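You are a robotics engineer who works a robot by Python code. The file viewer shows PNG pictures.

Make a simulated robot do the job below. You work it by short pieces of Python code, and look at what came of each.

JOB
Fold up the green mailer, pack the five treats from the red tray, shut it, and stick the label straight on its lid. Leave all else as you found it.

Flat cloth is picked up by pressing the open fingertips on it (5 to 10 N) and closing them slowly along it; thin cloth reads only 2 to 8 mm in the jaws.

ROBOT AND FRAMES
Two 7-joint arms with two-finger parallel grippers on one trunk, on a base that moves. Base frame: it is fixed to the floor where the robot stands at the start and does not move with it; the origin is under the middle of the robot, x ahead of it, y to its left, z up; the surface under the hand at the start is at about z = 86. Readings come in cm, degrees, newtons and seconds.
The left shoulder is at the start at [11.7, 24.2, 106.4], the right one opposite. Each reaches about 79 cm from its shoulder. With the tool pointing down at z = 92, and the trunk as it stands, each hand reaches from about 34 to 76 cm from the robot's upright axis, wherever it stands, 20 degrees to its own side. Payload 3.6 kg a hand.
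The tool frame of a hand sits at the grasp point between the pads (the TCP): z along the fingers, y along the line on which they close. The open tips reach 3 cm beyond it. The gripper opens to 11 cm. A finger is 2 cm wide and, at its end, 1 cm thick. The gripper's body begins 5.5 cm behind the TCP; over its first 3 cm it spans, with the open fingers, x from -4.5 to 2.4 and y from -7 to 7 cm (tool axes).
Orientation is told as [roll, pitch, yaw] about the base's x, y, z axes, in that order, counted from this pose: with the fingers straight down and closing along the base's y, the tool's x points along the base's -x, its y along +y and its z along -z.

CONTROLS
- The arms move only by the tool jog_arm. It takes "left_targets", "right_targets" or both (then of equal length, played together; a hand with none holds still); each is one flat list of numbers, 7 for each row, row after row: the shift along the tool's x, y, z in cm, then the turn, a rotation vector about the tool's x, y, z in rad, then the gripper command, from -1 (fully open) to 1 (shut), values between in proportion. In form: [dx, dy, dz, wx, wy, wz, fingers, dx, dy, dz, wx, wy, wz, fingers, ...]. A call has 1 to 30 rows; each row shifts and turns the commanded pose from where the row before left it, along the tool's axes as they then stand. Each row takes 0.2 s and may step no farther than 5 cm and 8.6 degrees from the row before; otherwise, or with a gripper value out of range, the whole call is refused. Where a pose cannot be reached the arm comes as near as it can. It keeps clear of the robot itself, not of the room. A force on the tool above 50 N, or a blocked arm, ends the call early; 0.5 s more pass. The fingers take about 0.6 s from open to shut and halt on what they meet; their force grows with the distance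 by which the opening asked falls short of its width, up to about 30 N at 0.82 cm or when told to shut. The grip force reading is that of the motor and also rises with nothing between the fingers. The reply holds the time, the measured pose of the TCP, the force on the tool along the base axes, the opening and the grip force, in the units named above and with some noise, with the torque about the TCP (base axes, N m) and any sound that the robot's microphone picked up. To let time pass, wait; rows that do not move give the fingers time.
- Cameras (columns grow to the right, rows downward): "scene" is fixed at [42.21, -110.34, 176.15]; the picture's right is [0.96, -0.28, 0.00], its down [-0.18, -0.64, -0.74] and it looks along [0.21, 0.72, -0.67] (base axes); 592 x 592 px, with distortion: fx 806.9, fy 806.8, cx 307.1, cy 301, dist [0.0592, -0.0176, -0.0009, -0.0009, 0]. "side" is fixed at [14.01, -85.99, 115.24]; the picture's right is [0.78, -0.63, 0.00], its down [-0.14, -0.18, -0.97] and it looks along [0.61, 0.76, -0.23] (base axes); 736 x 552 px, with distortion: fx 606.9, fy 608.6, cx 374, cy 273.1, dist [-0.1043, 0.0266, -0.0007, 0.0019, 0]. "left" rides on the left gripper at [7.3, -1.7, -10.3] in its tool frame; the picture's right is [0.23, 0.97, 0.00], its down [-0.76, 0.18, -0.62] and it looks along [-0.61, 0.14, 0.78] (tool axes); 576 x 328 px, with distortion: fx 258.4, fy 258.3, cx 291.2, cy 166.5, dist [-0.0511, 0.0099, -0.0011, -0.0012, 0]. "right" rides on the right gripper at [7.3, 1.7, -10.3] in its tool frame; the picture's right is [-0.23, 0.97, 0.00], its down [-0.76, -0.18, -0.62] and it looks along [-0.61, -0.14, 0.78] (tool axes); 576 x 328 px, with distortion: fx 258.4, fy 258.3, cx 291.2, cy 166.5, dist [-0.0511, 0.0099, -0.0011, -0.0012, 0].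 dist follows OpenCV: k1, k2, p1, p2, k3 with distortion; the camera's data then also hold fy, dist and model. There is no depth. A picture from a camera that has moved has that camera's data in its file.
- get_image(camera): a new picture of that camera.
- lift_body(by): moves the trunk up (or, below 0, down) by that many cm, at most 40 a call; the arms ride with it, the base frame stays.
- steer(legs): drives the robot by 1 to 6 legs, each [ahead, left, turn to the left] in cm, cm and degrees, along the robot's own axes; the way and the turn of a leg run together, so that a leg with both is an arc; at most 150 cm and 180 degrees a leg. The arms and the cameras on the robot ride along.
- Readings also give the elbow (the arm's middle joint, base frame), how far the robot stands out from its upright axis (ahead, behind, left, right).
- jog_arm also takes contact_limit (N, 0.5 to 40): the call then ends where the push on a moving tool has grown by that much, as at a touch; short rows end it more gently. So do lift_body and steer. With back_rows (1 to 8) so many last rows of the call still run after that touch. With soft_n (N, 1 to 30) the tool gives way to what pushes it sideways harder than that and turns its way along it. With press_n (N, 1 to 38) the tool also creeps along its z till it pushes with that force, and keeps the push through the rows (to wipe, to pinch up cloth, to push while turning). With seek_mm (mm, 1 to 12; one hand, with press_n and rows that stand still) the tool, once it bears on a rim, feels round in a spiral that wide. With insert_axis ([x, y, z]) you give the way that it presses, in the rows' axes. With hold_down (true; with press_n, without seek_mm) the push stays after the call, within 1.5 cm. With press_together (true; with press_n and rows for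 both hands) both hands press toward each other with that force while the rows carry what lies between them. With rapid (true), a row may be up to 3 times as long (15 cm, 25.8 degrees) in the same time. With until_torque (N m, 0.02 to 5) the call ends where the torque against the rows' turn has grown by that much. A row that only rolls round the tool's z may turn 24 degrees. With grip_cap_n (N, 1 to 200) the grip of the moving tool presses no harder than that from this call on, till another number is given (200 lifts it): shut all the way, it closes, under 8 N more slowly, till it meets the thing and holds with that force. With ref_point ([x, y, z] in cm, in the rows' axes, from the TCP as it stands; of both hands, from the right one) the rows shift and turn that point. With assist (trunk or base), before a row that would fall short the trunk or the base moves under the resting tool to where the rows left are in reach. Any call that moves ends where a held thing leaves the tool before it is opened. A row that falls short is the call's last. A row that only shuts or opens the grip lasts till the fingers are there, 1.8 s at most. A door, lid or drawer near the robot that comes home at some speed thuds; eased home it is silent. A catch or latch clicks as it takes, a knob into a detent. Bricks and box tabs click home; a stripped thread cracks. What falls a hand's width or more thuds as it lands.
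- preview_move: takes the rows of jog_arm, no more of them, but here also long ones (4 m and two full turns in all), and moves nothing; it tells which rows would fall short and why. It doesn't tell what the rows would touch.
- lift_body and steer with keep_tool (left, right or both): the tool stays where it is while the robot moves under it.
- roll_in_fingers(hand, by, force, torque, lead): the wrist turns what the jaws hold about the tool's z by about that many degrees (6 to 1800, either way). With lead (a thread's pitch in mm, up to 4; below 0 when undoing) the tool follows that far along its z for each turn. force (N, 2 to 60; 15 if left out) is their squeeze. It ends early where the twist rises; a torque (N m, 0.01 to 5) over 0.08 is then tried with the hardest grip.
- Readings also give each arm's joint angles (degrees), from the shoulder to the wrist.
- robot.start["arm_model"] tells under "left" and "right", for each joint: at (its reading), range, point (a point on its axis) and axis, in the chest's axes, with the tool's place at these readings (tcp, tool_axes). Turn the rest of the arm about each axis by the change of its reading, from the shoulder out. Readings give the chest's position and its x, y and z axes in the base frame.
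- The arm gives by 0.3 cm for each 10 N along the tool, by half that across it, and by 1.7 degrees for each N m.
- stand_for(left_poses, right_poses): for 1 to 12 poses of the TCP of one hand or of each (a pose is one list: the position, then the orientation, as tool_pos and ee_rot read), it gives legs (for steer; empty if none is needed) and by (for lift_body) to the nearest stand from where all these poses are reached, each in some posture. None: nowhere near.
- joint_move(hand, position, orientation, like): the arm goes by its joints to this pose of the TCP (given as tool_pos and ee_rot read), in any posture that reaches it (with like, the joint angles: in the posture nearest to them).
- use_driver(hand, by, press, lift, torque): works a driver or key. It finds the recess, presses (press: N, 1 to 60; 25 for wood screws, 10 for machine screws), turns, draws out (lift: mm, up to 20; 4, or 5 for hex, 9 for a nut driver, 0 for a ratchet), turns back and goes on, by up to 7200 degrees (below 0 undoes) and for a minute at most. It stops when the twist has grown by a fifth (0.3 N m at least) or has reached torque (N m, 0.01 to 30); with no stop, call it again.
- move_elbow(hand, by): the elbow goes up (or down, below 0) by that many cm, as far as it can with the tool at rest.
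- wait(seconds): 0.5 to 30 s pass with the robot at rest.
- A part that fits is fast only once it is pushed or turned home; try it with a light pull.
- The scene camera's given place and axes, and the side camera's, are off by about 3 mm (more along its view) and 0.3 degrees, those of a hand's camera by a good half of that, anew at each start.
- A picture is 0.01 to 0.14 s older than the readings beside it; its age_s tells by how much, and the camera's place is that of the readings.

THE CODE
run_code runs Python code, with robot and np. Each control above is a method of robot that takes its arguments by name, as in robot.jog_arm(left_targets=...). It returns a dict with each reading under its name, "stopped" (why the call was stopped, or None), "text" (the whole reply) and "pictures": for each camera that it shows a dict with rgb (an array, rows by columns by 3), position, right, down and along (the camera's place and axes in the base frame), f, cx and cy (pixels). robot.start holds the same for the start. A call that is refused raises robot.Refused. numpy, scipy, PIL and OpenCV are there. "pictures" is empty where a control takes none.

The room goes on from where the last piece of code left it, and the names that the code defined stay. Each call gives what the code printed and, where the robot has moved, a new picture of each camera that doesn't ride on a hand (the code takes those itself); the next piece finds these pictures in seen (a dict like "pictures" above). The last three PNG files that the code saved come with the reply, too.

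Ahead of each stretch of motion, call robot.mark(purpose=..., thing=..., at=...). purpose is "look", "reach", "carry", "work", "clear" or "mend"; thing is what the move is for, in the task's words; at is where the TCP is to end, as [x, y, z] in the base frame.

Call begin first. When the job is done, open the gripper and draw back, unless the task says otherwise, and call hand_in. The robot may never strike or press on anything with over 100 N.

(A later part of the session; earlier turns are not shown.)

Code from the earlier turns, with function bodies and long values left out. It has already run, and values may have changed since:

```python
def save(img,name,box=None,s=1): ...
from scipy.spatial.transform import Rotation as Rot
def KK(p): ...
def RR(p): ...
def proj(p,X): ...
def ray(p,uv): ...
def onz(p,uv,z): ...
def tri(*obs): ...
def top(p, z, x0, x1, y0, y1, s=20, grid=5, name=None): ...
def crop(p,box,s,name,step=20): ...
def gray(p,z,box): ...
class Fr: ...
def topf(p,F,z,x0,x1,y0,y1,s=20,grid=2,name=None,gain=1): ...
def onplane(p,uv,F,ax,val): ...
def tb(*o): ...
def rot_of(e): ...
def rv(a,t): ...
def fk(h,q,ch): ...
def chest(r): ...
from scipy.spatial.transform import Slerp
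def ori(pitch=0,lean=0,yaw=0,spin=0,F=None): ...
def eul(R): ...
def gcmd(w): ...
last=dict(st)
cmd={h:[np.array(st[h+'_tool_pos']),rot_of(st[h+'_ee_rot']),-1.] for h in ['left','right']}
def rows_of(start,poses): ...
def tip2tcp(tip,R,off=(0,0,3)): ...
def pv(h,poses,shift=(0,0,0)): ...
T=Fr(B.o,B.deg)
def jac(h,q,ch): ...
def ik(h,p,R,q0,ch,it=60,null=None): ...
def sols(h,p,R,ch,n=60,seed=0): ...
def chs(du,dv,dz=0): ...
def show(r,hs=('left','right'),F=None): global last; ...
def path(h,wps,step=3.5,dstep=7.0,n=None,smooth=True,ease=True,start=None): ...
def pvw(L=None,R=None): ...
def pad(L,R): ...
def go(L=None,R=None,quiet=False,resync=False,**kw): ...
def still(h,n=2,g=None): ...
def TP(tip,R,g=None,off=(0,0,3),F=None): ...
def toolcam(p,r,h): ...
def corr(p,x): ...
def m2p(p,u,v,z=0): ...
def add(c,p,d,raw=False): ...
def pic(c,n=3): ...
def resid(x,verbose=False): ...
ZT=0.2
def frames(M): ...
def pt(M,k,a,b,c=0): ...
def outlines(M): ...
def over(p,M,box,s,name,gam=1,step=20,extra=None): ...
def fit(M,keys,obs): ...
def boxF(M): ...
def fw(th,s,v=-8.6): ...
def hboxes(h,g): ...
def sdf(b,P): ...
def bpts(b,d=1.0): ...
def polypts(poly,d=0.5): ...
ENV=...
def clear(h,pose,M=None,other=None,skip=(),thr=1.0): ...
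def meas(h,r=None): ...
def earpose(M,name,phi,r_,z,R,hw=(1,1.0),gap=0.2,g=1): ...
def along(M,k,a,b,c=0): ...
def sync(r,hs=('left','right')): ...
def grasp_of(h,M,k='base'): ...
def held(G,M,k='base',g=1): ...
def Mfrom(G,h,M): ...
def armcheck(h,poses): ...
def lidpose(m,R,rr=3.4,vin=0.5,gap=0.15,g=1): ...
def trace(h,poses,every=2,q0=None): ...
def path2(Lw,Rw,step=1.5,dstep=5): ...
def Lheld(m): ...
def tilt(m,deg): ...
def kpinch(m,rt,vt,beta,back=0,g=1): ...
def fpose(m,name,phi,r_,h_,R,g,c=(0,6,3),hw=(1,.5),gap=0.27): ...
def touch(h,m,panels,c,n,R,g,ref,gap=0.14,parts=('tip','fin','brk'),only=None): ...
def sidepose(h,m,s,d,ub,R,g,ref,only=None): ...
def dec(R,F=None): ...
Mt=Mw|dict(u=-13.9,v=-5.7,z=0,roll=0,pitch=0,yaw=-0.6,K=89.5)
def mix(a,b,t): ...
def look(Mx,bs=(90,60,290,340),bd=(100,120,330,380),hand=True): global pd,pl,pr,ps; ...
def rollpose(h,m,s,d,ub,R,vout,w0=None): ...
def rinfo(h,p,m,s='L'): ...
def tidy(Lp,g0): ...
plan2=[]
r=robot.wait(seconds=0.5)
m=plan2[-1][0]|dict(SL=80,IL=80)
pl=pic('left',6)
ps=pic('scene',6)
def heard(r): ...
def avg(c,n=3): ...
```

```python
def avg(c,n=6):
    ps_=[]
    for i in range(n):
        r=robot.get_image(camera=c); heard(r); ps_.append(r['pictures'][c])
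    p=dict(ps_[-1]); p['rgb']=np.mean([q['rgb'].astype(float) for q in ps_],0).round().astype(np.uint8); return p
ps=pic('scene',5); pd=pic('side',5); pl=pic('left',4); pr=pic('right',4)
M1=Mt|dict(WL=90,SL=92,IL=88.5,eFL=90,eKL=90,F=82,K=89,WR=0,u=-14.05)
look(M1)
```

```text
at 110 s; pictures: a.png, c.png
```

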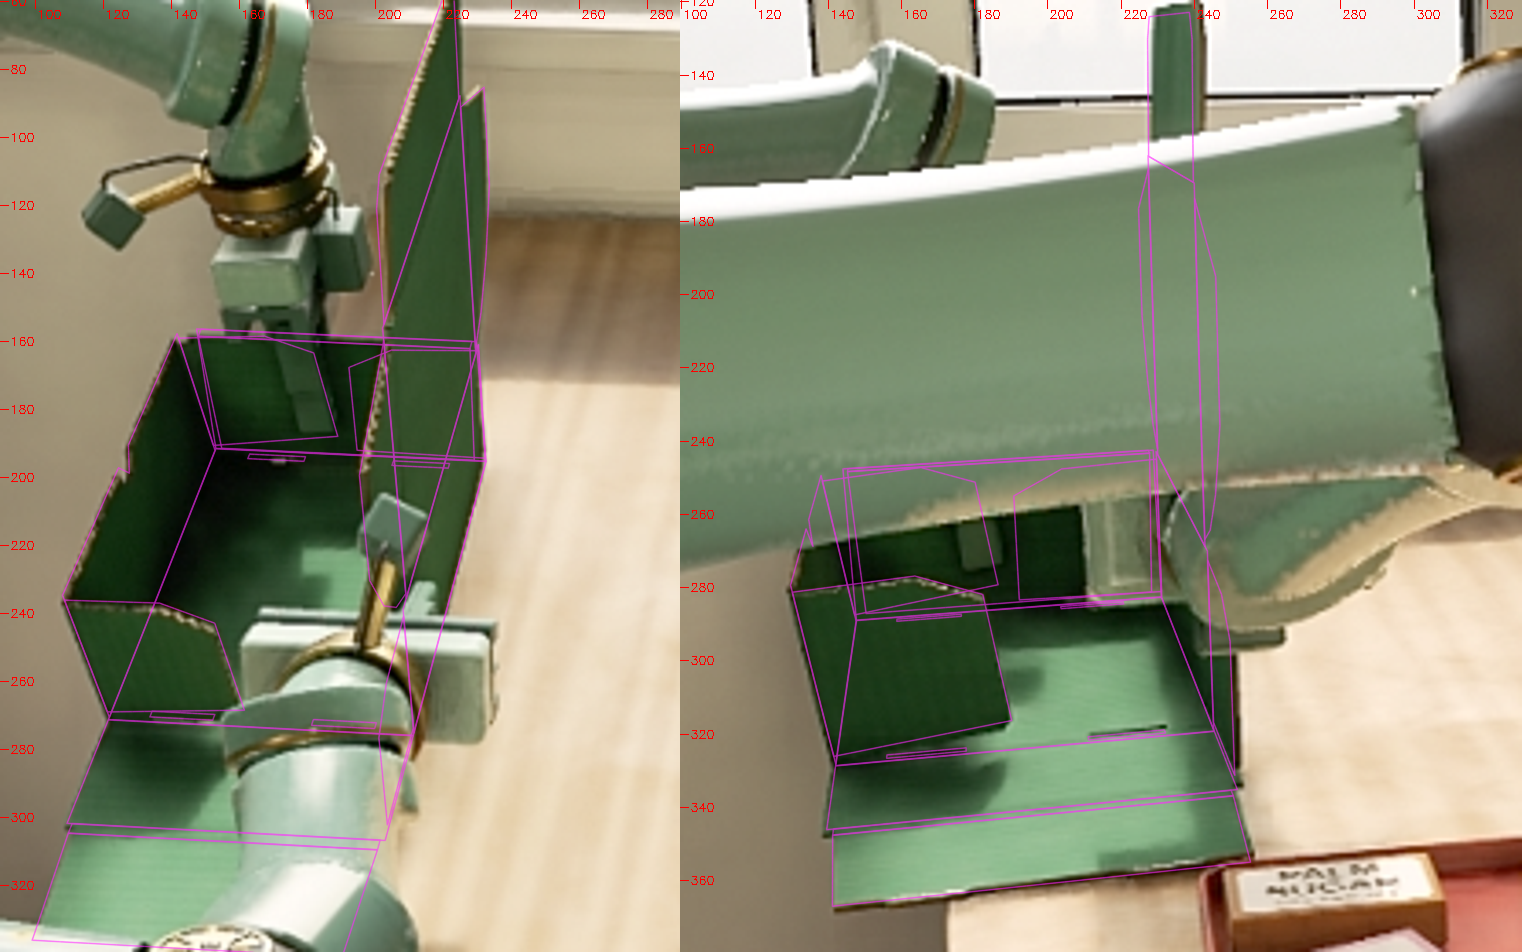

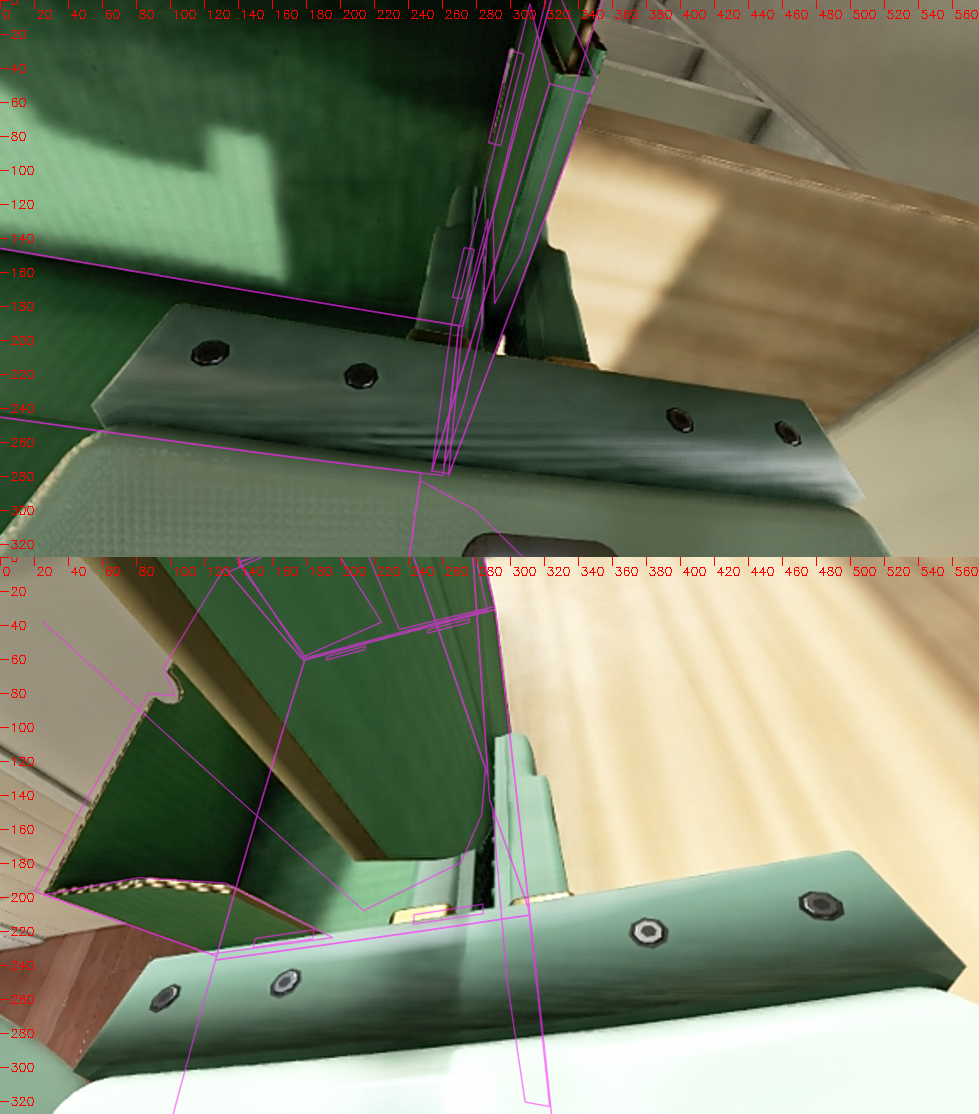

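```python
M1=M1|dict(u=-14.0,F=83,K=84); B=boxF(M1)
def earpose(m,phi,r_,h_,R,w,ref,only=None):
    mm=m|dict(eKR=phi); o,Q=frames(mm)['eKR']
    return mm,touch('right',mm,['eKR'],o+Q@np.array([r_,h_,0]),-Q[:,2],R,gcmd(w),ref,only=only)
ep=[]
for phi,r_,h_,(pit,ln,yw,sp),w in [(3,3.8,5.6,(0,66,0,-90),3.8),(30,4.6,5.0,(0,62,0,-90),3.8),(60,4.9,4.8,(0,58,0,-90),3.8),(88,4.9,4.8,(0,54,0,-88),3.8),(110,5.0,4.8,(0,50,-8,-78),0),(135,5.1,4.6,(0,47,-20,-62),0),(155,5.2,4.5,(0,45,-30,-48),0),(170,5.2,4.4,(0,45,-36,-38),0)]:
    R=ori(pit,ln,yw,sp); mm,p=earpose(M1,phi,r_,h_,R,w,(0,w/2,3),only='+1' if w else None); ep.append((mm,p))
    print(phi,B.l(p[0]+3*R[:,2]).round(2),dec(R)[5],clear('right',p,mm,meas('left'),thr=1.0))
p0=(cmd['right'][0]+B.R@np.array([0.3,0,0]),cmd['right'][1],gcmd(3.8))
Rp=[p0,p0]+path('right',[p for m,p in ep],step=2.2,dstep=7,start=p0)
print(len(Rp),pvw(None,Rp)[:300]); print(armcheck('right',Rp)); trace('right',Rp,3)
```

```text
3 [  6.66 -15.86   5.66] [ 0.    0.91 -0.41] {'tip+1/eKR': 0.1, 'fin+1/eKR': 0.2}
30 [  4.53 -16.23   5.28] [ 0.    0.88 -0.47] {'tip+1/eKR': 0.1}
60 [  2.45 -14.88   5.29] [-0.    0.85 -0.53] {'tip+1/eKR': 0.1}
88 [  1.61 -12.98   5.33] [ 0.    0.81 -0.59] {'tip-1/eFR': -0.1, 'tip+1/eKR': 0.1}
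110 [  3.31 -11.35   5.4 ] [ 0.11  0.76 -0.64] {'tip-1/eKR': 0.5, 'tip+1/eKR': 0.1, 'body/dR': 0.3}
135 [ 4.04 -9.15  5.13] [ 0.25  0.69 -0.68] {'tip-1/eKR': 0.6, 'tip+1/eKR': 0.1, 'body/dR': 0.4}
155 [ 5.23 -7.76  4.9 ] [ 0.35  0.61 -0.71] {'body/eFR': 0.3, 'tip-1/eKR': 0.9, 'tip+1/eKR': 0.1, 'body/dR': 0.3}
170 [ 6.28 -7.13  4.69] [ 0.42  0.57 -0.71] {'tip+1/K': 1.0, 'body/eFR': -0.3, 'tip-1/eKR': 0.8, 'tip+1/eKR': 0.1, 'fin+1/eKR': 0.9, 'body/dR': 0.3}
16 every row is in reach
right elbow [-21. -68.  24.]..[ -3. -40.  45.] clear (8.0, 'table') ikerr 0.000 q [ 166.  -14. -141.  124.   35.  -28.  -71.]
0 [ -3. -64.  24.] [ 117.   42. -117.  124.   -9.  -12.  -75.] 0.0
3 [ -5. -67.  25.] [ 123.   48. -123.  129.   -9.  -10.  -77.] 0.0
6 [ -6. -65.  31.] [ 136.   43. -135.  139.    1.  -18.  -74.] 0.0
9 [ -8. -55.  39.] [ 148.   22. -136.  136.   16.  -25.  -69.] 0.0
12 [-15. -46.  44.] [ 159.   -0. -138.  130.   29.  -31.  -68.] 0.0
15 [-21. -40.  45.] [ 166.  -14. -141.  124.   35.  -28.  -71.] 0.0
at 110 s; pictures: scene, side
```

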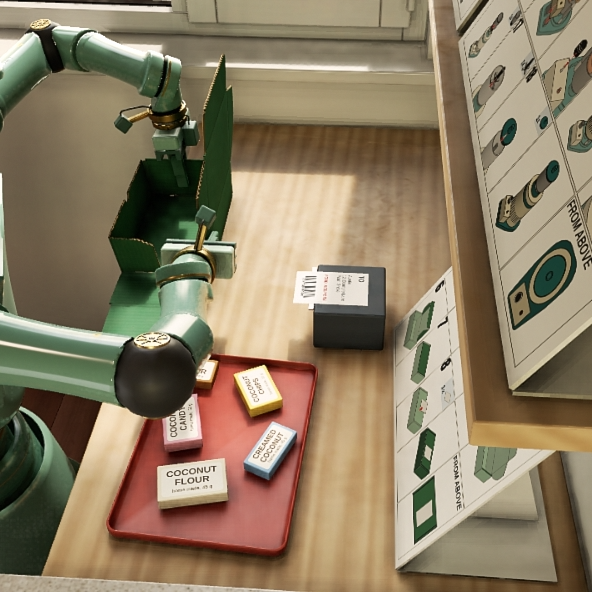

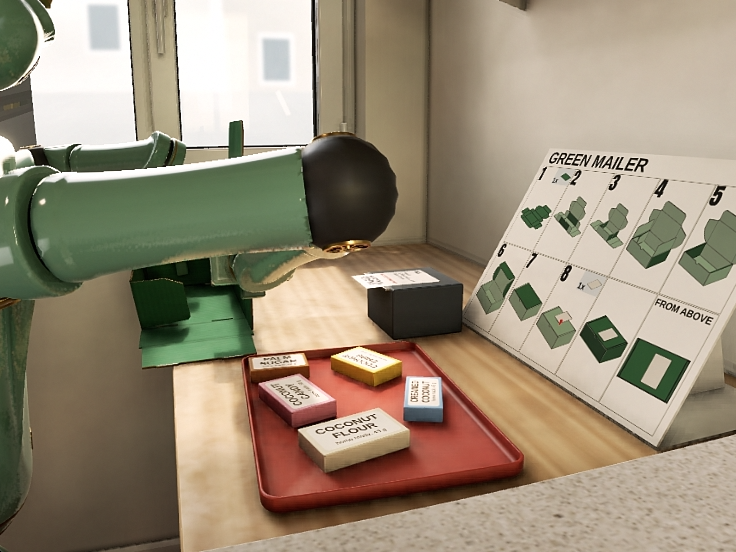

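```python
import itertools
def score(p,mm,h='right',skip=('tip','fin+1/eKR','fin-1/eKR'),other=None):
    c=clear(h,p,mm,other,skip=skip,thr=2.5); return (min(c.values()) if c else 2.5),c
for phi,r_,h_ in [(112,5.0,5.0),(140,5.1,5.0),(170,5.2,5.0)]:
    res=[]
    for ln,yw,sp in itertools.product((38,46,54),(-10,-25,-40,-55),(-90,-70,-50,-30)):
        if phi==112 and (yw<-30 or sp>-60): continue
        if phi==170 and yw>-20: continue
        R=ori(0,ln,yw,sp); mm=M1|dict(eKR=phi); o,Q=frames(mm)['eKR']; n=-Q[:,2]
        c=o+Q@np.array([r_,h_,0])+n*(0.14+abs(n@R[:,0])+abs(n@R[:,1])); p=(c-3*R[:,2],R,1)
        s,cc=score(p,mm); res.append((s,ln,yw,sp,cc))
    res.sort(key=lambda x:-x[0]); print(phi); [print('  ',x) for x in res[:6]]
```

```text
112
   (2.1, 46, -25, -70, {'fin-1/eFR': 2.1, 'body/dR': 2.1})
   (2.0, 54, -25, -70, {'fin-1/eFR': 2.0})
   (1.8, 54, -25, -90, {'fin-1/eFR': 1.8, 'body/dR': 2.5})
   (1.7, 46, -25, -90, {'fin-1/eFR': 1.9, 'body/dR': 1.7})
   (1.6, 38, -25, -70, {'fin-1/eFR': 2.3, 'body/dR': 1.6})
   (1.2, 38, -25, -90, {'fin-1/eFR': 2.1, 'body/dR': 1.2})
140
   (2.3, 38, -55, -70, {'house/eFR': 2.3})
   (2.1, 38, -55, -90, {'house/eFR': 2.1})
   (2.0, 38, -40, -90, {'cam/lid': 2.3, 'body/dR': 2.0, 'cam/dR': 2.3})
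   (1.9, 46, -40, -90, {'body/eFR': 1.9, 'house/eFR': 2.3})
   (1.8, 54, -25, -30, {'fin-1/eFR': 2.3, 'body/eFR': 2.1, 'body/dR': 1.8})
   (1.7, 38, -40, -70, {'body/eFR': 1.7, 'body/dR': 2.1})
170
   (1.4, 38, -55, -50, {'fin+1/K': 2.1, 'body/eFR': 2.4, 'house/eFR': 2.5, 'fin+1/lid': 2.1, 'body/lid': 1.4, 'body/dR': 1.4})
   (1.4, 46, -55, -50, {'fin+1/K': 2.3, 'body/eFR': 1.4, 'house/eFR': 1.4, 'fin+1/lid': 2.3, 'body/lid': 2.4, 'body/dR': 2.4})
   (1.3, 38, -55, -70, {'fin+1/K': 2.1, 'house/eFR': 1.6, 'fin+1/lid': 2.1, 'body/lid': 2.0, 'body/dR': 1.3})
   (1.0, 38, -55, -90, {'fin+1/K': 2.1, 'house/eFR': 2.2, 'fin+1/lid': 2.1, 'cam/lid': 1.0, 'body/dR': 1.9, 'cam/dR': 1.4, 'cam/tuck': 2.2})
   (0.8, 46, -55, -90, {'fin+1/K': 2.3, 'house/eFR': 0.8, 'fin+1/lid': 2.3})
   (0.7, 46, -40, -90, {'fin+1/K': 1.9, 'house/eFR': 1.0, 'fin+1/lid': 1.9, 'cam/lid': 1.7, 'body/dR': 0.7, 'cam/dR': 1.7})
at 110 s; pictures: none, as the robot has not moved
```

```python
ep=[]
for phi,r_,h_,(pit,ln,yw,sp),w in [(3,3.8,5.6,(0,66,0,-90),3.8),(30,4.5,5.1,(0,62,0,-90),3.8),(60,4.8,5.0,(0,58,0,-90),3.8),(90,4.8,5.0,(0,54,-4,-88),3.6),(114,5.0,5.0,(0,48,-22,-80),0),(140,5.1,4.9,(0,43,-42,-65),0),(158,5.2,4.8,(0,42,-50,-57),0),(170,5.2,4.7,(0,42,-55,-52),0)]:
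    R=ori(pit,ln,yw,sp); mm,p=earpose(M1,phi,r_,h_,R,w,(0,w/2,3),only='+1' if w else None); ep.append((mm,p))
    print(phi,B.l(p[0]+3*R[:,2]).round(2),clear('right',p,mm,meas('left'),thr=1.2))
def delay(P,g0,k=1):
    G=[g0]*k+[p[2] for p in P]; return tidy([(p[0],p[1],g) for p,g in zip(P,G)],g0)
P=delay(path('right',[p for m,p in ep],step=2.0,dstep=7,start=p0),p0[2])
Rp=[p0,p0]+P
print([round((1-g)*5.5,1) for _,_,g in Rp])
t=pvw(None,Rp); print(len(Rp),t[:300]); print(armcheck('right',Rp))
if t.startswith('every'):
    robot.mark(purpose='work',thing='right back ear of the green mailer',at=list(map(float,Rp[-1][0])))
    r=go(None,Rp); show(r,('left',))
    look(ep[-1][0])
```

```text
3 [  6.66 -15.86   5.66] {'tip+1/eKR': 0.1, 'fin+1/eKR': 0.2}
30 [  4.52 -16.11   5.38] {'tip+1/eKR': 0.1, 'fin+1/eKR': 1.0}
60 [  2.68 -15.04   5.47] {'tip-1/eKR': 1.2, 'tip+1/eKR': 0.1}
90 [  1.8  -12.76   5.52] {'tip-1/eFR': 0.1, 'tip-1/eKR': 1.0, 'tip+1/eKR': 0.1}
114 [  3.46 -10.86   5.59] {'tip-1/eKR': 0.3, 'tip+1/eKR': 0.1}
140 [ 4.25 -8.86  5.41] {'body/eFR': 0.5, 'tip-1/eKR': 0.5, 'tip+1/eKR': 0.1}
158 [ 5.53 -7.59  5.17] {'tip-1/eKR': 0.5, 'tip+1/eKR': 0.1}
170 [ 6.39 -7.12  4.98] {'tip-1/eKR': 0.8, 'tip+1/eKR': 0.1}
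[3.8, 3.8, 3.8, 3.8, 3.8, 3.8, 3.8, 3.8, 3.8, 3.8, 3.3, 1.8, 0.3, 0.0, 0.0, 0.0, 0.0]
17 every row is in reach
right elbow [-24. -68.  24.]..[ -3. -37.  46.] clear (8.0, 'table') ikerr 0.000 q [ 170.  -21. -136.  118.   80.  -31.  -77.]
t 114.1 stopped: None
  right tcp [ 4.78 -8.18  7.31] tip [ 6.4  -7.04  5.06] err [0.04 0.09 0.1 ] 0.7deg F [-2.5   0.66 -1.1 ] M [-0.01  0.11  0.03] open 0.0 23.3 elb [-15. -41.  42.] q [ 154.   -8. -125.  118.   86.  -55.  -82.]
  | right joints allow a turn about the tool's z of: [250.0, -90.0]
  | stops so far: 1
t 114.1 stopped: None
  left tcp [-1.67 11.78  5.67] tip [-1.41 11.79  2.68] err [-0.01 -0.15  0.11] 0.4deg F [2.31 0.67 4.6 ] M [-0.03  0.08  0.4 ] open 0.86 29.0 elb [-42.  21.  23.] q [ 113.   60.  -91.  118.  128. -109.   72.]
  | right joints allow a turn about the tool's z of: [250.0, -90.0]
  | stops so far: 1
at 114 s; pictures: scene, side, a.png, c.png
```

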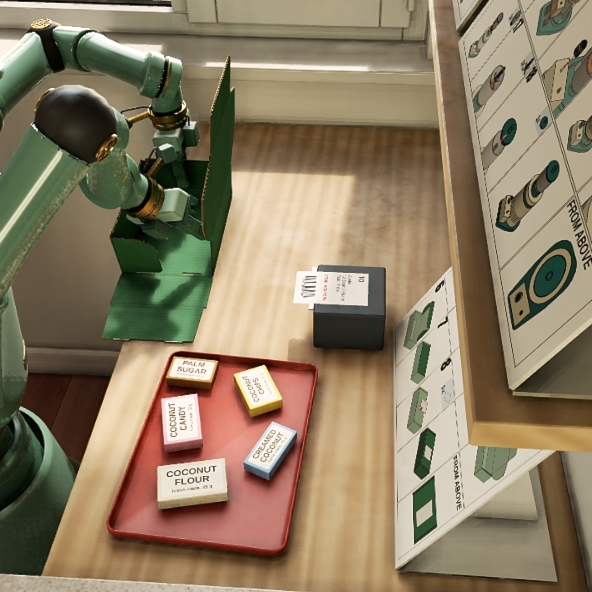

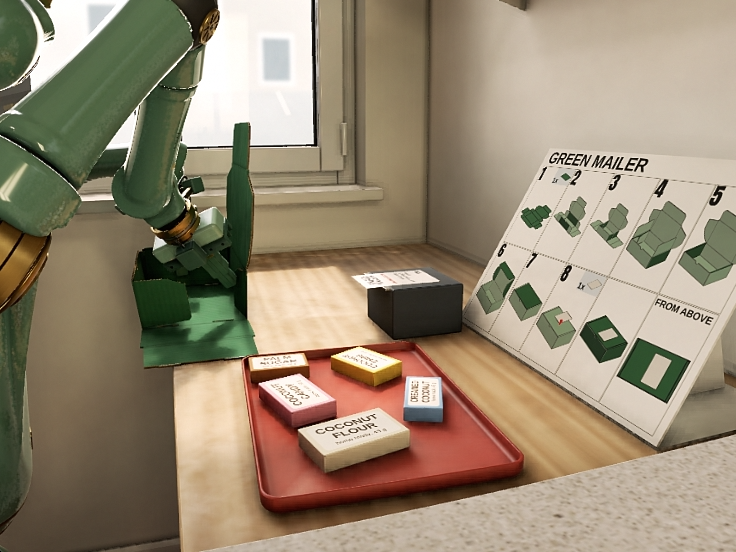

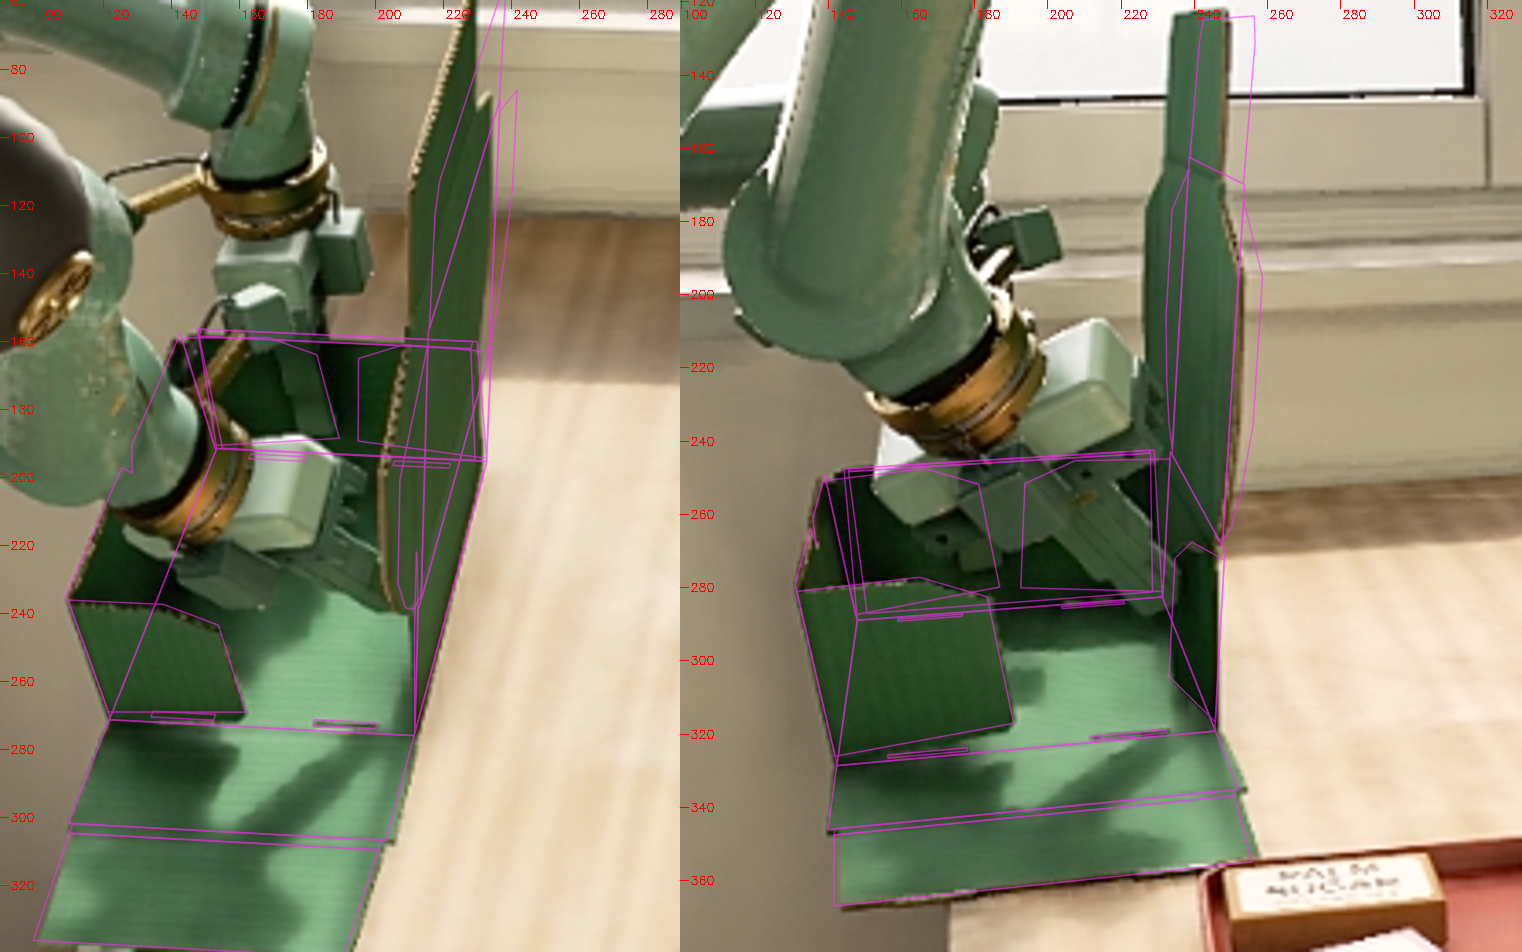

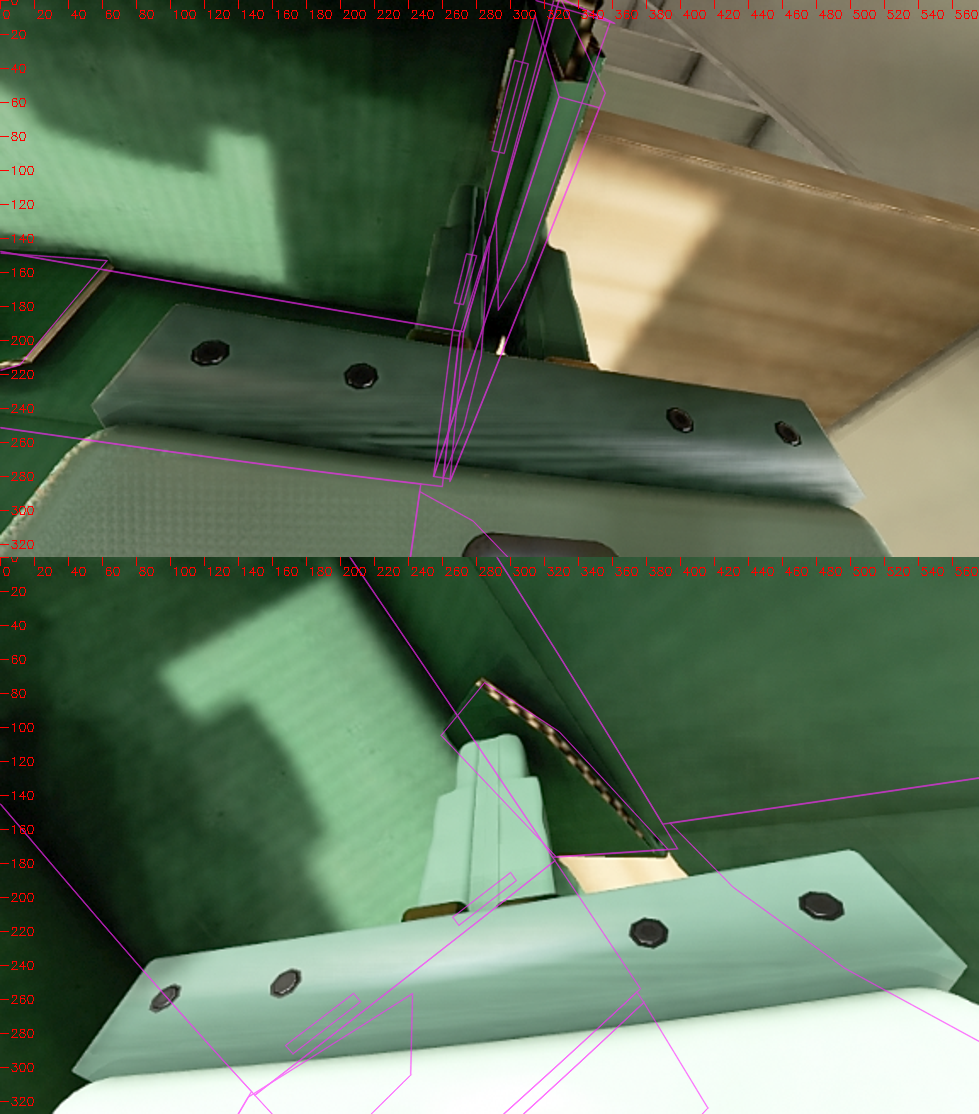

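```python
M1=M1|dict(K=87,eKR=88,yaw=-0.4,WR=0); B=boxF(M1)
GL=grasp_of('left',M1)
M2=M1|dict(u=-5.0,v=-5.7,yaw=0); B2=boxF(M2)
def tilt(m,roll,lift):
    a=np.radians(-roll); return m|dict(roll=roll,z=lift+12.25*np.sin(a),v=m['v']+12.25*(1-np.cos(a)))
Mup=tilt(M2,-8,2.0)
print('panel edge',T.l(pt(Mup,'IR',7.45,0)))
pr0=cmd['right']
Rr=ori(5,45,0,F=B2)
def sl(Ra,Rb,t): return Slerp([0,1],Rot.from_matrix([Ra,Rb]))(t).as_matrix()
pund=sidepose('right',Mup|dict(WR=-3),'R',5.4,-1.5,Rr,1,(0,1,3)); print('under',T.l(pund[0]+3*Rr[:,2]))
Rw=[(pr0[0]-7*pr0[1][:,2],pr0[1],1),
    TP((-11.5,-23,13.5),sl(pr0[1],Rr,.25),1,F=T),
    TP((-9.5,-32,14),sl(pr0[1],Rr,.6),1,F=T),
    TP((-7,-37.5,10),sl(pr0[1],Rr,.92),1,F=T),
    (pund[0]-5.0*Rr[:,2]+np.array([0,0,-0.5]),Rr,1),
    (pund[0]+np.array([0,0,-0.3]),Rr,1)]
Mseq=[M1,M1,mix(M1,Mup,.35)|dict(u=-12.5),mix(M1,Mup,.9),Mup,Mup]
Lw=[tuple(cmd['left']),tuple(cmd['left'])]+[held(GL,m) for m in Mseq[2:]]
Lp,Rp=path2(Lw,Rw,3.2,7.5); print(len(Lp))
def Mof(G,p,m):
    Q=p[1]@G[1].T; o=p[0]-Q@G[0]; y,pi,ro=Rot.from_matrix(T.R.T@Q).as_euler('ZYX',degrees=True); l=T.l(o)
    return m|dict(u=l[0],v=l[1],z=l[2]-ZT,yaw=y,pitch=pi,roll=ro)
ENV['treats']=np.array([[-9,12],[-65,-39.5],[0,3.4]])
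for i,(a,b) in enumerate(zip(Lp,Rp)):
    m=Mof(GL,a,M1); print(i,T.l(b[0]+3*b[1][:,2]).round(1),round(m['u'],1),round(m['z'],1),clear('right',b,m,a,thr=1.5))
print(pvw(Lp,Rp)[:400]); print(armcheck('right',Rp)); print(armcheck('left',Lp)); trace('right',Rp,3)
```

```text
panel edge [ -5.   -33.65   7.85]
under [ -6.5  -32.67   3.26]
19
0 [ -9.  -13.5   6.7] -14.1 -0.1 {}
1 [-10.7 -14.7   9. ] -14.1 -0.1 {}
2 [-11.7 -15.8  10.6] -14.1 -0.1 {}
3 [-12.  -17.7  11.9] -14.1 -0.1 {}
4 [-11.9 -20.1  12.9] -14.1 -0.1 {}
5 [-11.6 -22.5  13.4] -14.1 -0.1 {}
6 [-11.2 -24.5  13.6] -14.0 0.1 {}
7 [-10.8 -26.5  13.8] -13.8 0.3 {}
8 [-10.4 -28.4  13.9] -13.5 0.6 {}
9 [-10.  -30.2  14. ] -13.0 0.9 {}
10 [ -9.5 -31.8  14. ] -12.6 1.3 {}
11 [ -9.  -33.4  13.8] -11.6 1.7 {}
12 [ -8.3 -35.1  13.1] -10.0 2.2 {}
13 [ -7.7 -36.5  12.1] -8.2 2.6 {}
14 [ -7.2 -37.4  10.8] -6.5 3.1 {}
15 [ -7.  -37.3   9. ] -5.5 3.5 {}
16 [ -6.9 -36.    6. ] -5.0 3.7 {}
17 [ -6.7 -34.    3.8] -5.0 3.7 {'fin+1/IR': 1.3}
18 [ -6.5 -32.7   3. ] -5.0 3.7 {'fin+1/IR': 1.0, 'body/treats': 0.7}
right hand would fall short: row 7, 8, 9, 10, 11, 12, 13, 14, 15, 16 (row 7: joint 4 at its end (1 is at the shoulder); short by 1.6 cm and 5.0 degrees; another posture of the arm reaches the last pose; with assist the robot looks for a place from which the rows are in reach)
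right elbow [-18. -72.  30.]..[ -8. -42.  47.] clear (9.6, 'table') ikerr 0.568 q [ 145.   46. -147.  144.   16.  -29. -172.]
left elbow [-42.  19.  23.]..[-35.  21.  23.] clear (6.5, 'sill') ikerr 0.000 q [ 112.   48.  -87.   92.  134. -108.   60.]
0 [-16. -42.  43.] [ 157.   -7. -123.  121.   88.  -56.  -82.] 0.0
3 [-18. -48.  47.] [ 167.    3. -118.  132.   92.  -56.  -90.] 0.0
6 [-16. -58.  47.] [ 170.   22. -123.  144.   84.  -49. -118.] 0.056
9 [-15. -69.  41.] [ 170.   43. -130.  144.   96.  -41. -172.] 0.168
12 [-14. -69.  41.] [ 170.   42. -147.  144.   57.  -24. -172.] 0.375
15 [-15. -63.  44.] [ 170.   31. -147.  144.   49.  -24. -172.] 0.568
18 [ -8. -68.  33.] [ 145.   46. -147.  144.   16.  -29. -172.] 0.294
at 114 s; pictures: scene, side
```

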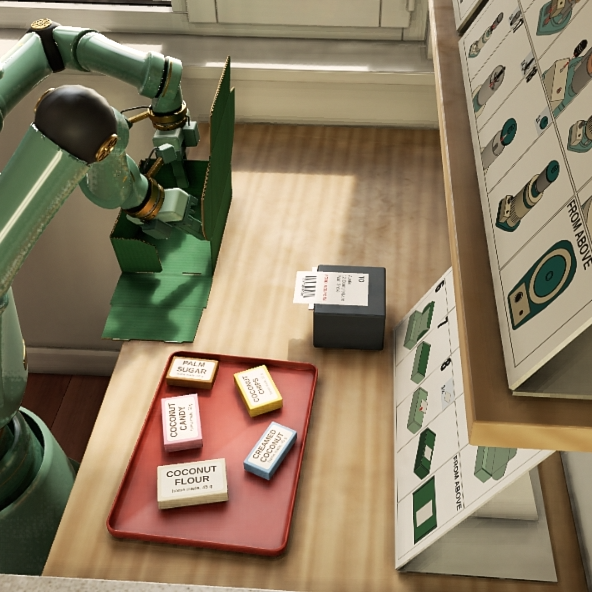

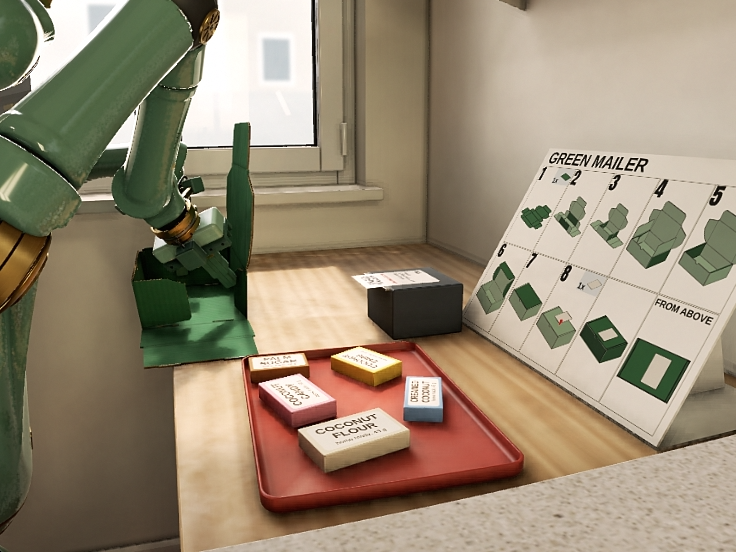

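```python
am=robot.start['arm_model']['right']
print(am)
q,e,pts=ik('right',*meas('right')[:2],np.array(last['right_joint angles'],float),chest(last),25); print(T.l(pts).round(1))
q,e,pts=ik('left',*meas('left')[:2],np.array(last['left_joint angles'],float),chest(last),25); print(T.l(pts).round(1))
```

```text
{'at': [143.11, 30.55, -91.97, 106.43, -94.98, 119.72, -143.2], 'range': [[-66.0, 170.0], [-23.0, 147.0], [-147.0, 147.0], [2.0, 144.0], [-164.0, 164.0], [-164.0, 164.0], [-172.0, 172.0]], 'point': [[1.93, -17.38, 0.01], [1.93, -24.18, 0.01], [6.76, -28.94, 6.46], [19.01, -37.53, 22.63], [22.32, -29.31, 26.5], [25.7, -10.33, 29.93], [27.2, -10.33, 24.64]], 'axis': [[0.0, -1.0, -0.0001], [0.8002, 0.0001, -0.5998], [0.5165, -0.5084, 0.6891], [-0.7892, 0.0296, 0.6134], [0.1726, 0.9693, 0.1753], [-0.3628, 0.6933, -0.6227], [0.2727, 0.0, -0.9621]], 'slides': [False, False, False, False, False, False, False], 'tcp': [30.88, -10.33, 11.65], 'tool_axes': [[-0.9621, -0.0003, -0.2727], [-0.0003, 1.0, -0.0001], [0.2727, 0.0, -0.9621]]}
[[-35.5 -48.   20.4]
 [-33.2 -54.4  20.4]
 [-27.8 -51.1  27.3]
 [-15.  -41.   42.1]
 [-15.4 -33.2  36.5]
 [-19.6 -21.1  21.7]
 [-16.6 -19.   17.5]]
[[-47.5 -15.4  20.4]
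 [-49.9  -9.   20.4]
 [-48.3   0.2  21. ]
 [-41.8  21.2  22.7]
 [-32.7  17.9  23.6]
 [-17.2   6.   24.7]
 [-16.7   6.   19.2]]
at 114 s; pictures: none, as the robot has not moved
```

```python
M2=M1|dict(u=-3.0,v=-5.7,yaw=0); B2=boxF(M2)
Mup=tilt(M2,-8.5,2.2)
print('panel edge',T.l(pt(Mup,'IR',7.45,0)))
Rr=ori(0,44,0,-180,F=B2)
pund=sidepose('right',Mup|dict(WR=-3),'R',5.4,-1.0,Rr,1,(0,-1,3)); print('under',T.l(pund[0]+3*Rr[:,2]))
Rw=[(pr0[0]-6*pr0[1][:,2],pr0[1],1),
    TP((-10.5,-21,13.5),ori(24,22,0,-118,F=T),1,F=T),
    TP((-7,-30,14.5),ori(10,26,0,-145,F=T),1,F=T),
    TP((-4.3,-37.3,10.5),ori(1,38,0,-175,F=T),1,F=T),
    (pund[0]-4.5*Rr[:,2]+np.array([0,0,-0.3]),Rr,1),
    (pund[0]+np.array([0,0,-0.1]),Rr,1)]
Mseq=[M1,mix(M1,Mup,.1)|dict(u=-12.8),mix(M1,Mup,.45)|dict(u=-7.5),mix(M1,Mup,.95)|dict(u=-3.4),Mup,Mup]
Lw=[tuple(cmd['left'])]+[held(GL,m) for m in Mseq[1:]]
Lp,Rp=path2(Lw,Rw,3.2,7.5); print(len(Lp))
for i,(a,b) in enumerate(zip(Lp,Rp)):
    m=Mof(GL,a,M1); print(i,T.l(b[0]+3*b[1][:,2]).round(1),round(m['u'],1),round(m['z'],1),round(np.linalg.norm(T.l(b[0]-19*b[1][:,2])-[-33.2,-54.4,20.4]),1),clear('right',b,m,a,thr=1.8))
print(pvw(Lp,Rp)[:400]); print(armcheck('right',Rp)); print(armcheck('left',Lp)); trace('right',Rp,3)
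```

```text
panel edge [ -3.  -33.6   8.4]
under [ -4.   -32.67   3.77]
18
0 [ -9.1 -13.5   6.5] -14.1 -0.1 34.8 {}
1 [-10.7 -14.7   8.7] -14.1 -0.1 33.4 {}
2 [-11.2 -16.   10.6] -14.0 -0.0 32.8 {}
3 [-11.1 -18.2  12.3] -13.5 0.2 32.2 {}
4 [-10.6 -20.6  13.4] -12.9 0.4 31.6 {}
5 [ -9.9 -22.7  13.8] -12.1 0.6 31.0 {}
6 [ -9.1 -24.8  14.1] -10.9 0.9 30.5 {}
7 [ -8.3 -26.8  14.3] -9.6 1.3 30.2 {}
8 [ -7.5 -28.8  14.5] -8.3 1.6 30.1 {}
9 [ -6.8 -30.5  14.5] -7.2 1.9 30.1 {}
10 [ -6.1 -32.5  14.2] -6.2 2.3 29.9 {}
11 [ -5.4 -34.5  13.5] -5.2 2.8 29.7 {}
12 [ -4.8 -36.2  12.5] -4.4 3.2 29.7 {}
13 [ -4.4 -37.2  11.3] -3.7 3.6 29.7 {}
14 [ -4.2 -37.1   9.7] -3.3 3.9 29.6 {}
15 [ -4.  -35.8   6.8] -3.0 4.0 29.5 {'tip-1/IR': 1.7}
16 [ -3.9 -34.    4.6] -3.0 4.0 29.7 {'fin-1/IR': 1.1}
17 [ -4.  -32.7   3.7] -3.0 4.0 29.9 {'fin-1/IR': 0.8, 'body/treats': 1.7}
every row is in reach
right elbow [-18. -78.  28.]..[-11. -42.  47.] clear (13.4, 'table') ikerr 0.000 q [ 147.   61. -140.  132.  117.  -29. -101.]
left elbow [-42.  18.  23.]..[-34.  21.  23.] clear (6.5, 'sill') ikerr 0.000 q [ 111.   44.  -87.   86.  134. -109.   58.]
0 [-16. -42.  43.] [ 157.   -7. -123.  121.   88.  -56.  -81.] 0.0
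3 [-17. -49.  47.] [ 166.    6. -118.  127.  107.  -54.  -90.] 0.0
6 [-14. -59.  45.] [ 166.   25. -121.  131.  120.  -54.  -97.] 0.0
9 [-13. -68.  40.] [ 165.   44. -127.  131.  130.  -56. -102.] 0.0
12 [-14. -76.  33.] [ 165.   62. -134.  132.  134.  -57. -102.] 0.0
15 [-14. -78.  28.] [ 154.   70. -139.  133.  127.  -42. -104.] 0.0
17 [-11. -74.  30.] [ 147.   61. -140.  132.  117.  -29. -101.] 0.0
at 114 s; pictures: scene, side
```

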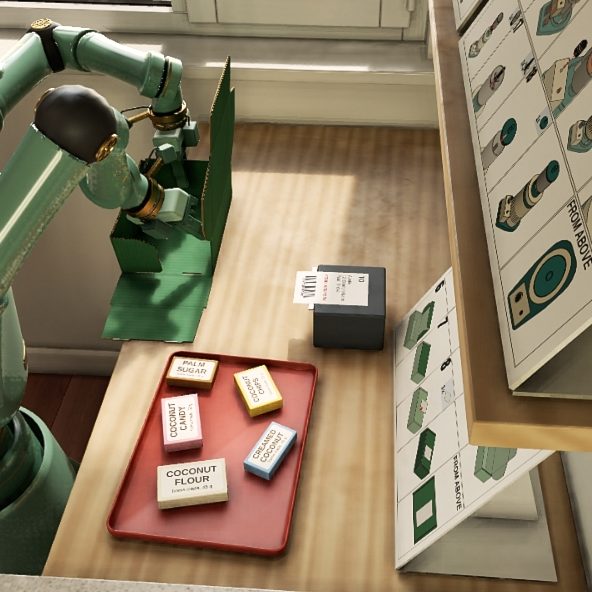

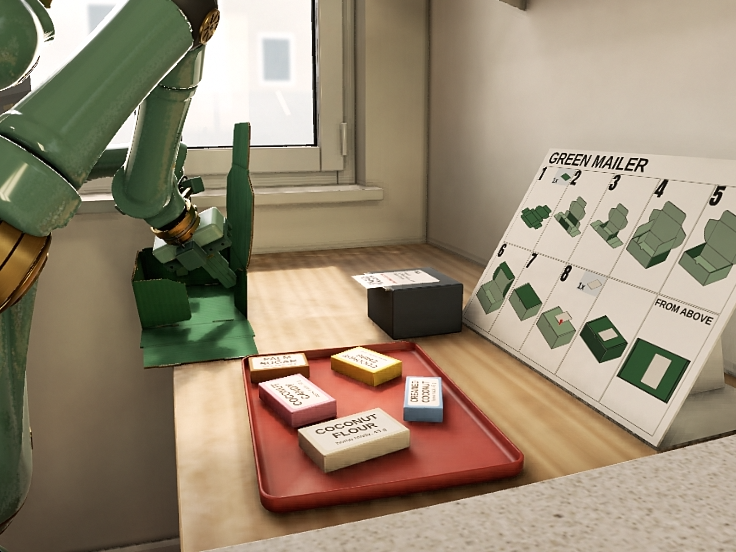

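```python
for z in (0,4,8,12,16,20):
    print(z,[T.l(onz(ps,uv,86+z)).round(1)[:2] for uv in((20,576),(580,590))],[T.l(onz(pd,uv,86+z)).round(1)[:2] for uv in((260,546),(730,436))])
```

```text
0 [array([-20.1, -75. ]), array([ 46.7, -72.1])] [array([-12.3, -72.6]), array([ 34.3, -72. ])]
4 [array([-18.4, -77.1]), array([ 45.4, -74.4])] [array([-12.8, -77.7]), array([ 27.4, -77.3])]
8 [array([-16.7, -79.3]), array([ 44.2, -76.7])] [array([-13.4, -82.9]), array([ 20.5, -82.5])]
12 [array([-15. , -81.4]), array([ 42.9, -78.9])] [array([-14. , -88.1]), array([ 13.6, -87.8])]
16 [array([-13.3, -83.6]), array([ 41.7, -81.2])] [array([-14.5, -93.3]), array([  6.7, -93. ])]
20 [array([-11.6, -85.7]), array([ 40.4, -83.5])] [array([-15.1, -98.5]), array([ -0.2, -98.3])]
at 114 s; pictures: none, as the robot has not moved
```

```python
Lp,Rp=path2(Lw[:4]+[Lw[4]],Rw[:4]+[(pund[0]-6.2*Rr[:,2]+np.array([0,0,0.3]),Rr,1)],3.2,7.5)
print(T.l(Rp[-1][0]+3*Rr[:,2]),len(Rp))
robot.mark(purpose='reach',thing='right side wall of the green mailer',at=list(map(float,Rp[-1][0])))
r=go(Lp,Rp)
B=B2
look(Mup,bs=(130,50,330,370),bd=(170,100,400,380))
```

```text
[ -4.   -36.97   8.53] 16
t 118.5 stopped: None
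  left tcp [ 9.33 12.65  7.93] tip [ 9.59 12.23  4.97] err [ 0.06 -0.03  0.05] 0.7deg F [ 0.   0.  -1.3] M [0.12 0.05 0.01] open 0.85 28.4 elb [-34.  18.  23.] q [ 111.   44.  -87.   87.  134. -109.   58.]
  right tcp [ 10.15 -33.09  10.75] tip [ 10.12 -31.01   8.59] err [-0.08  0.2   0.17] 0.4deg F [-0.54  0.01  0.6 ] M [-0.02  0.   -0.08] open 0.0 23.6 elb [-14. -79.  24.] q [ 134.   77. -112.  133.  127.  -56.  -95.]
  | left joints allow a turn about the tool's z of: [260.0, -140.0]
  | right joints allow a turn about the tool's z of: [280.0, -80.0]
  | stops so far: 1
at 119 s; pictures: scene, side, a.png, c.png
```

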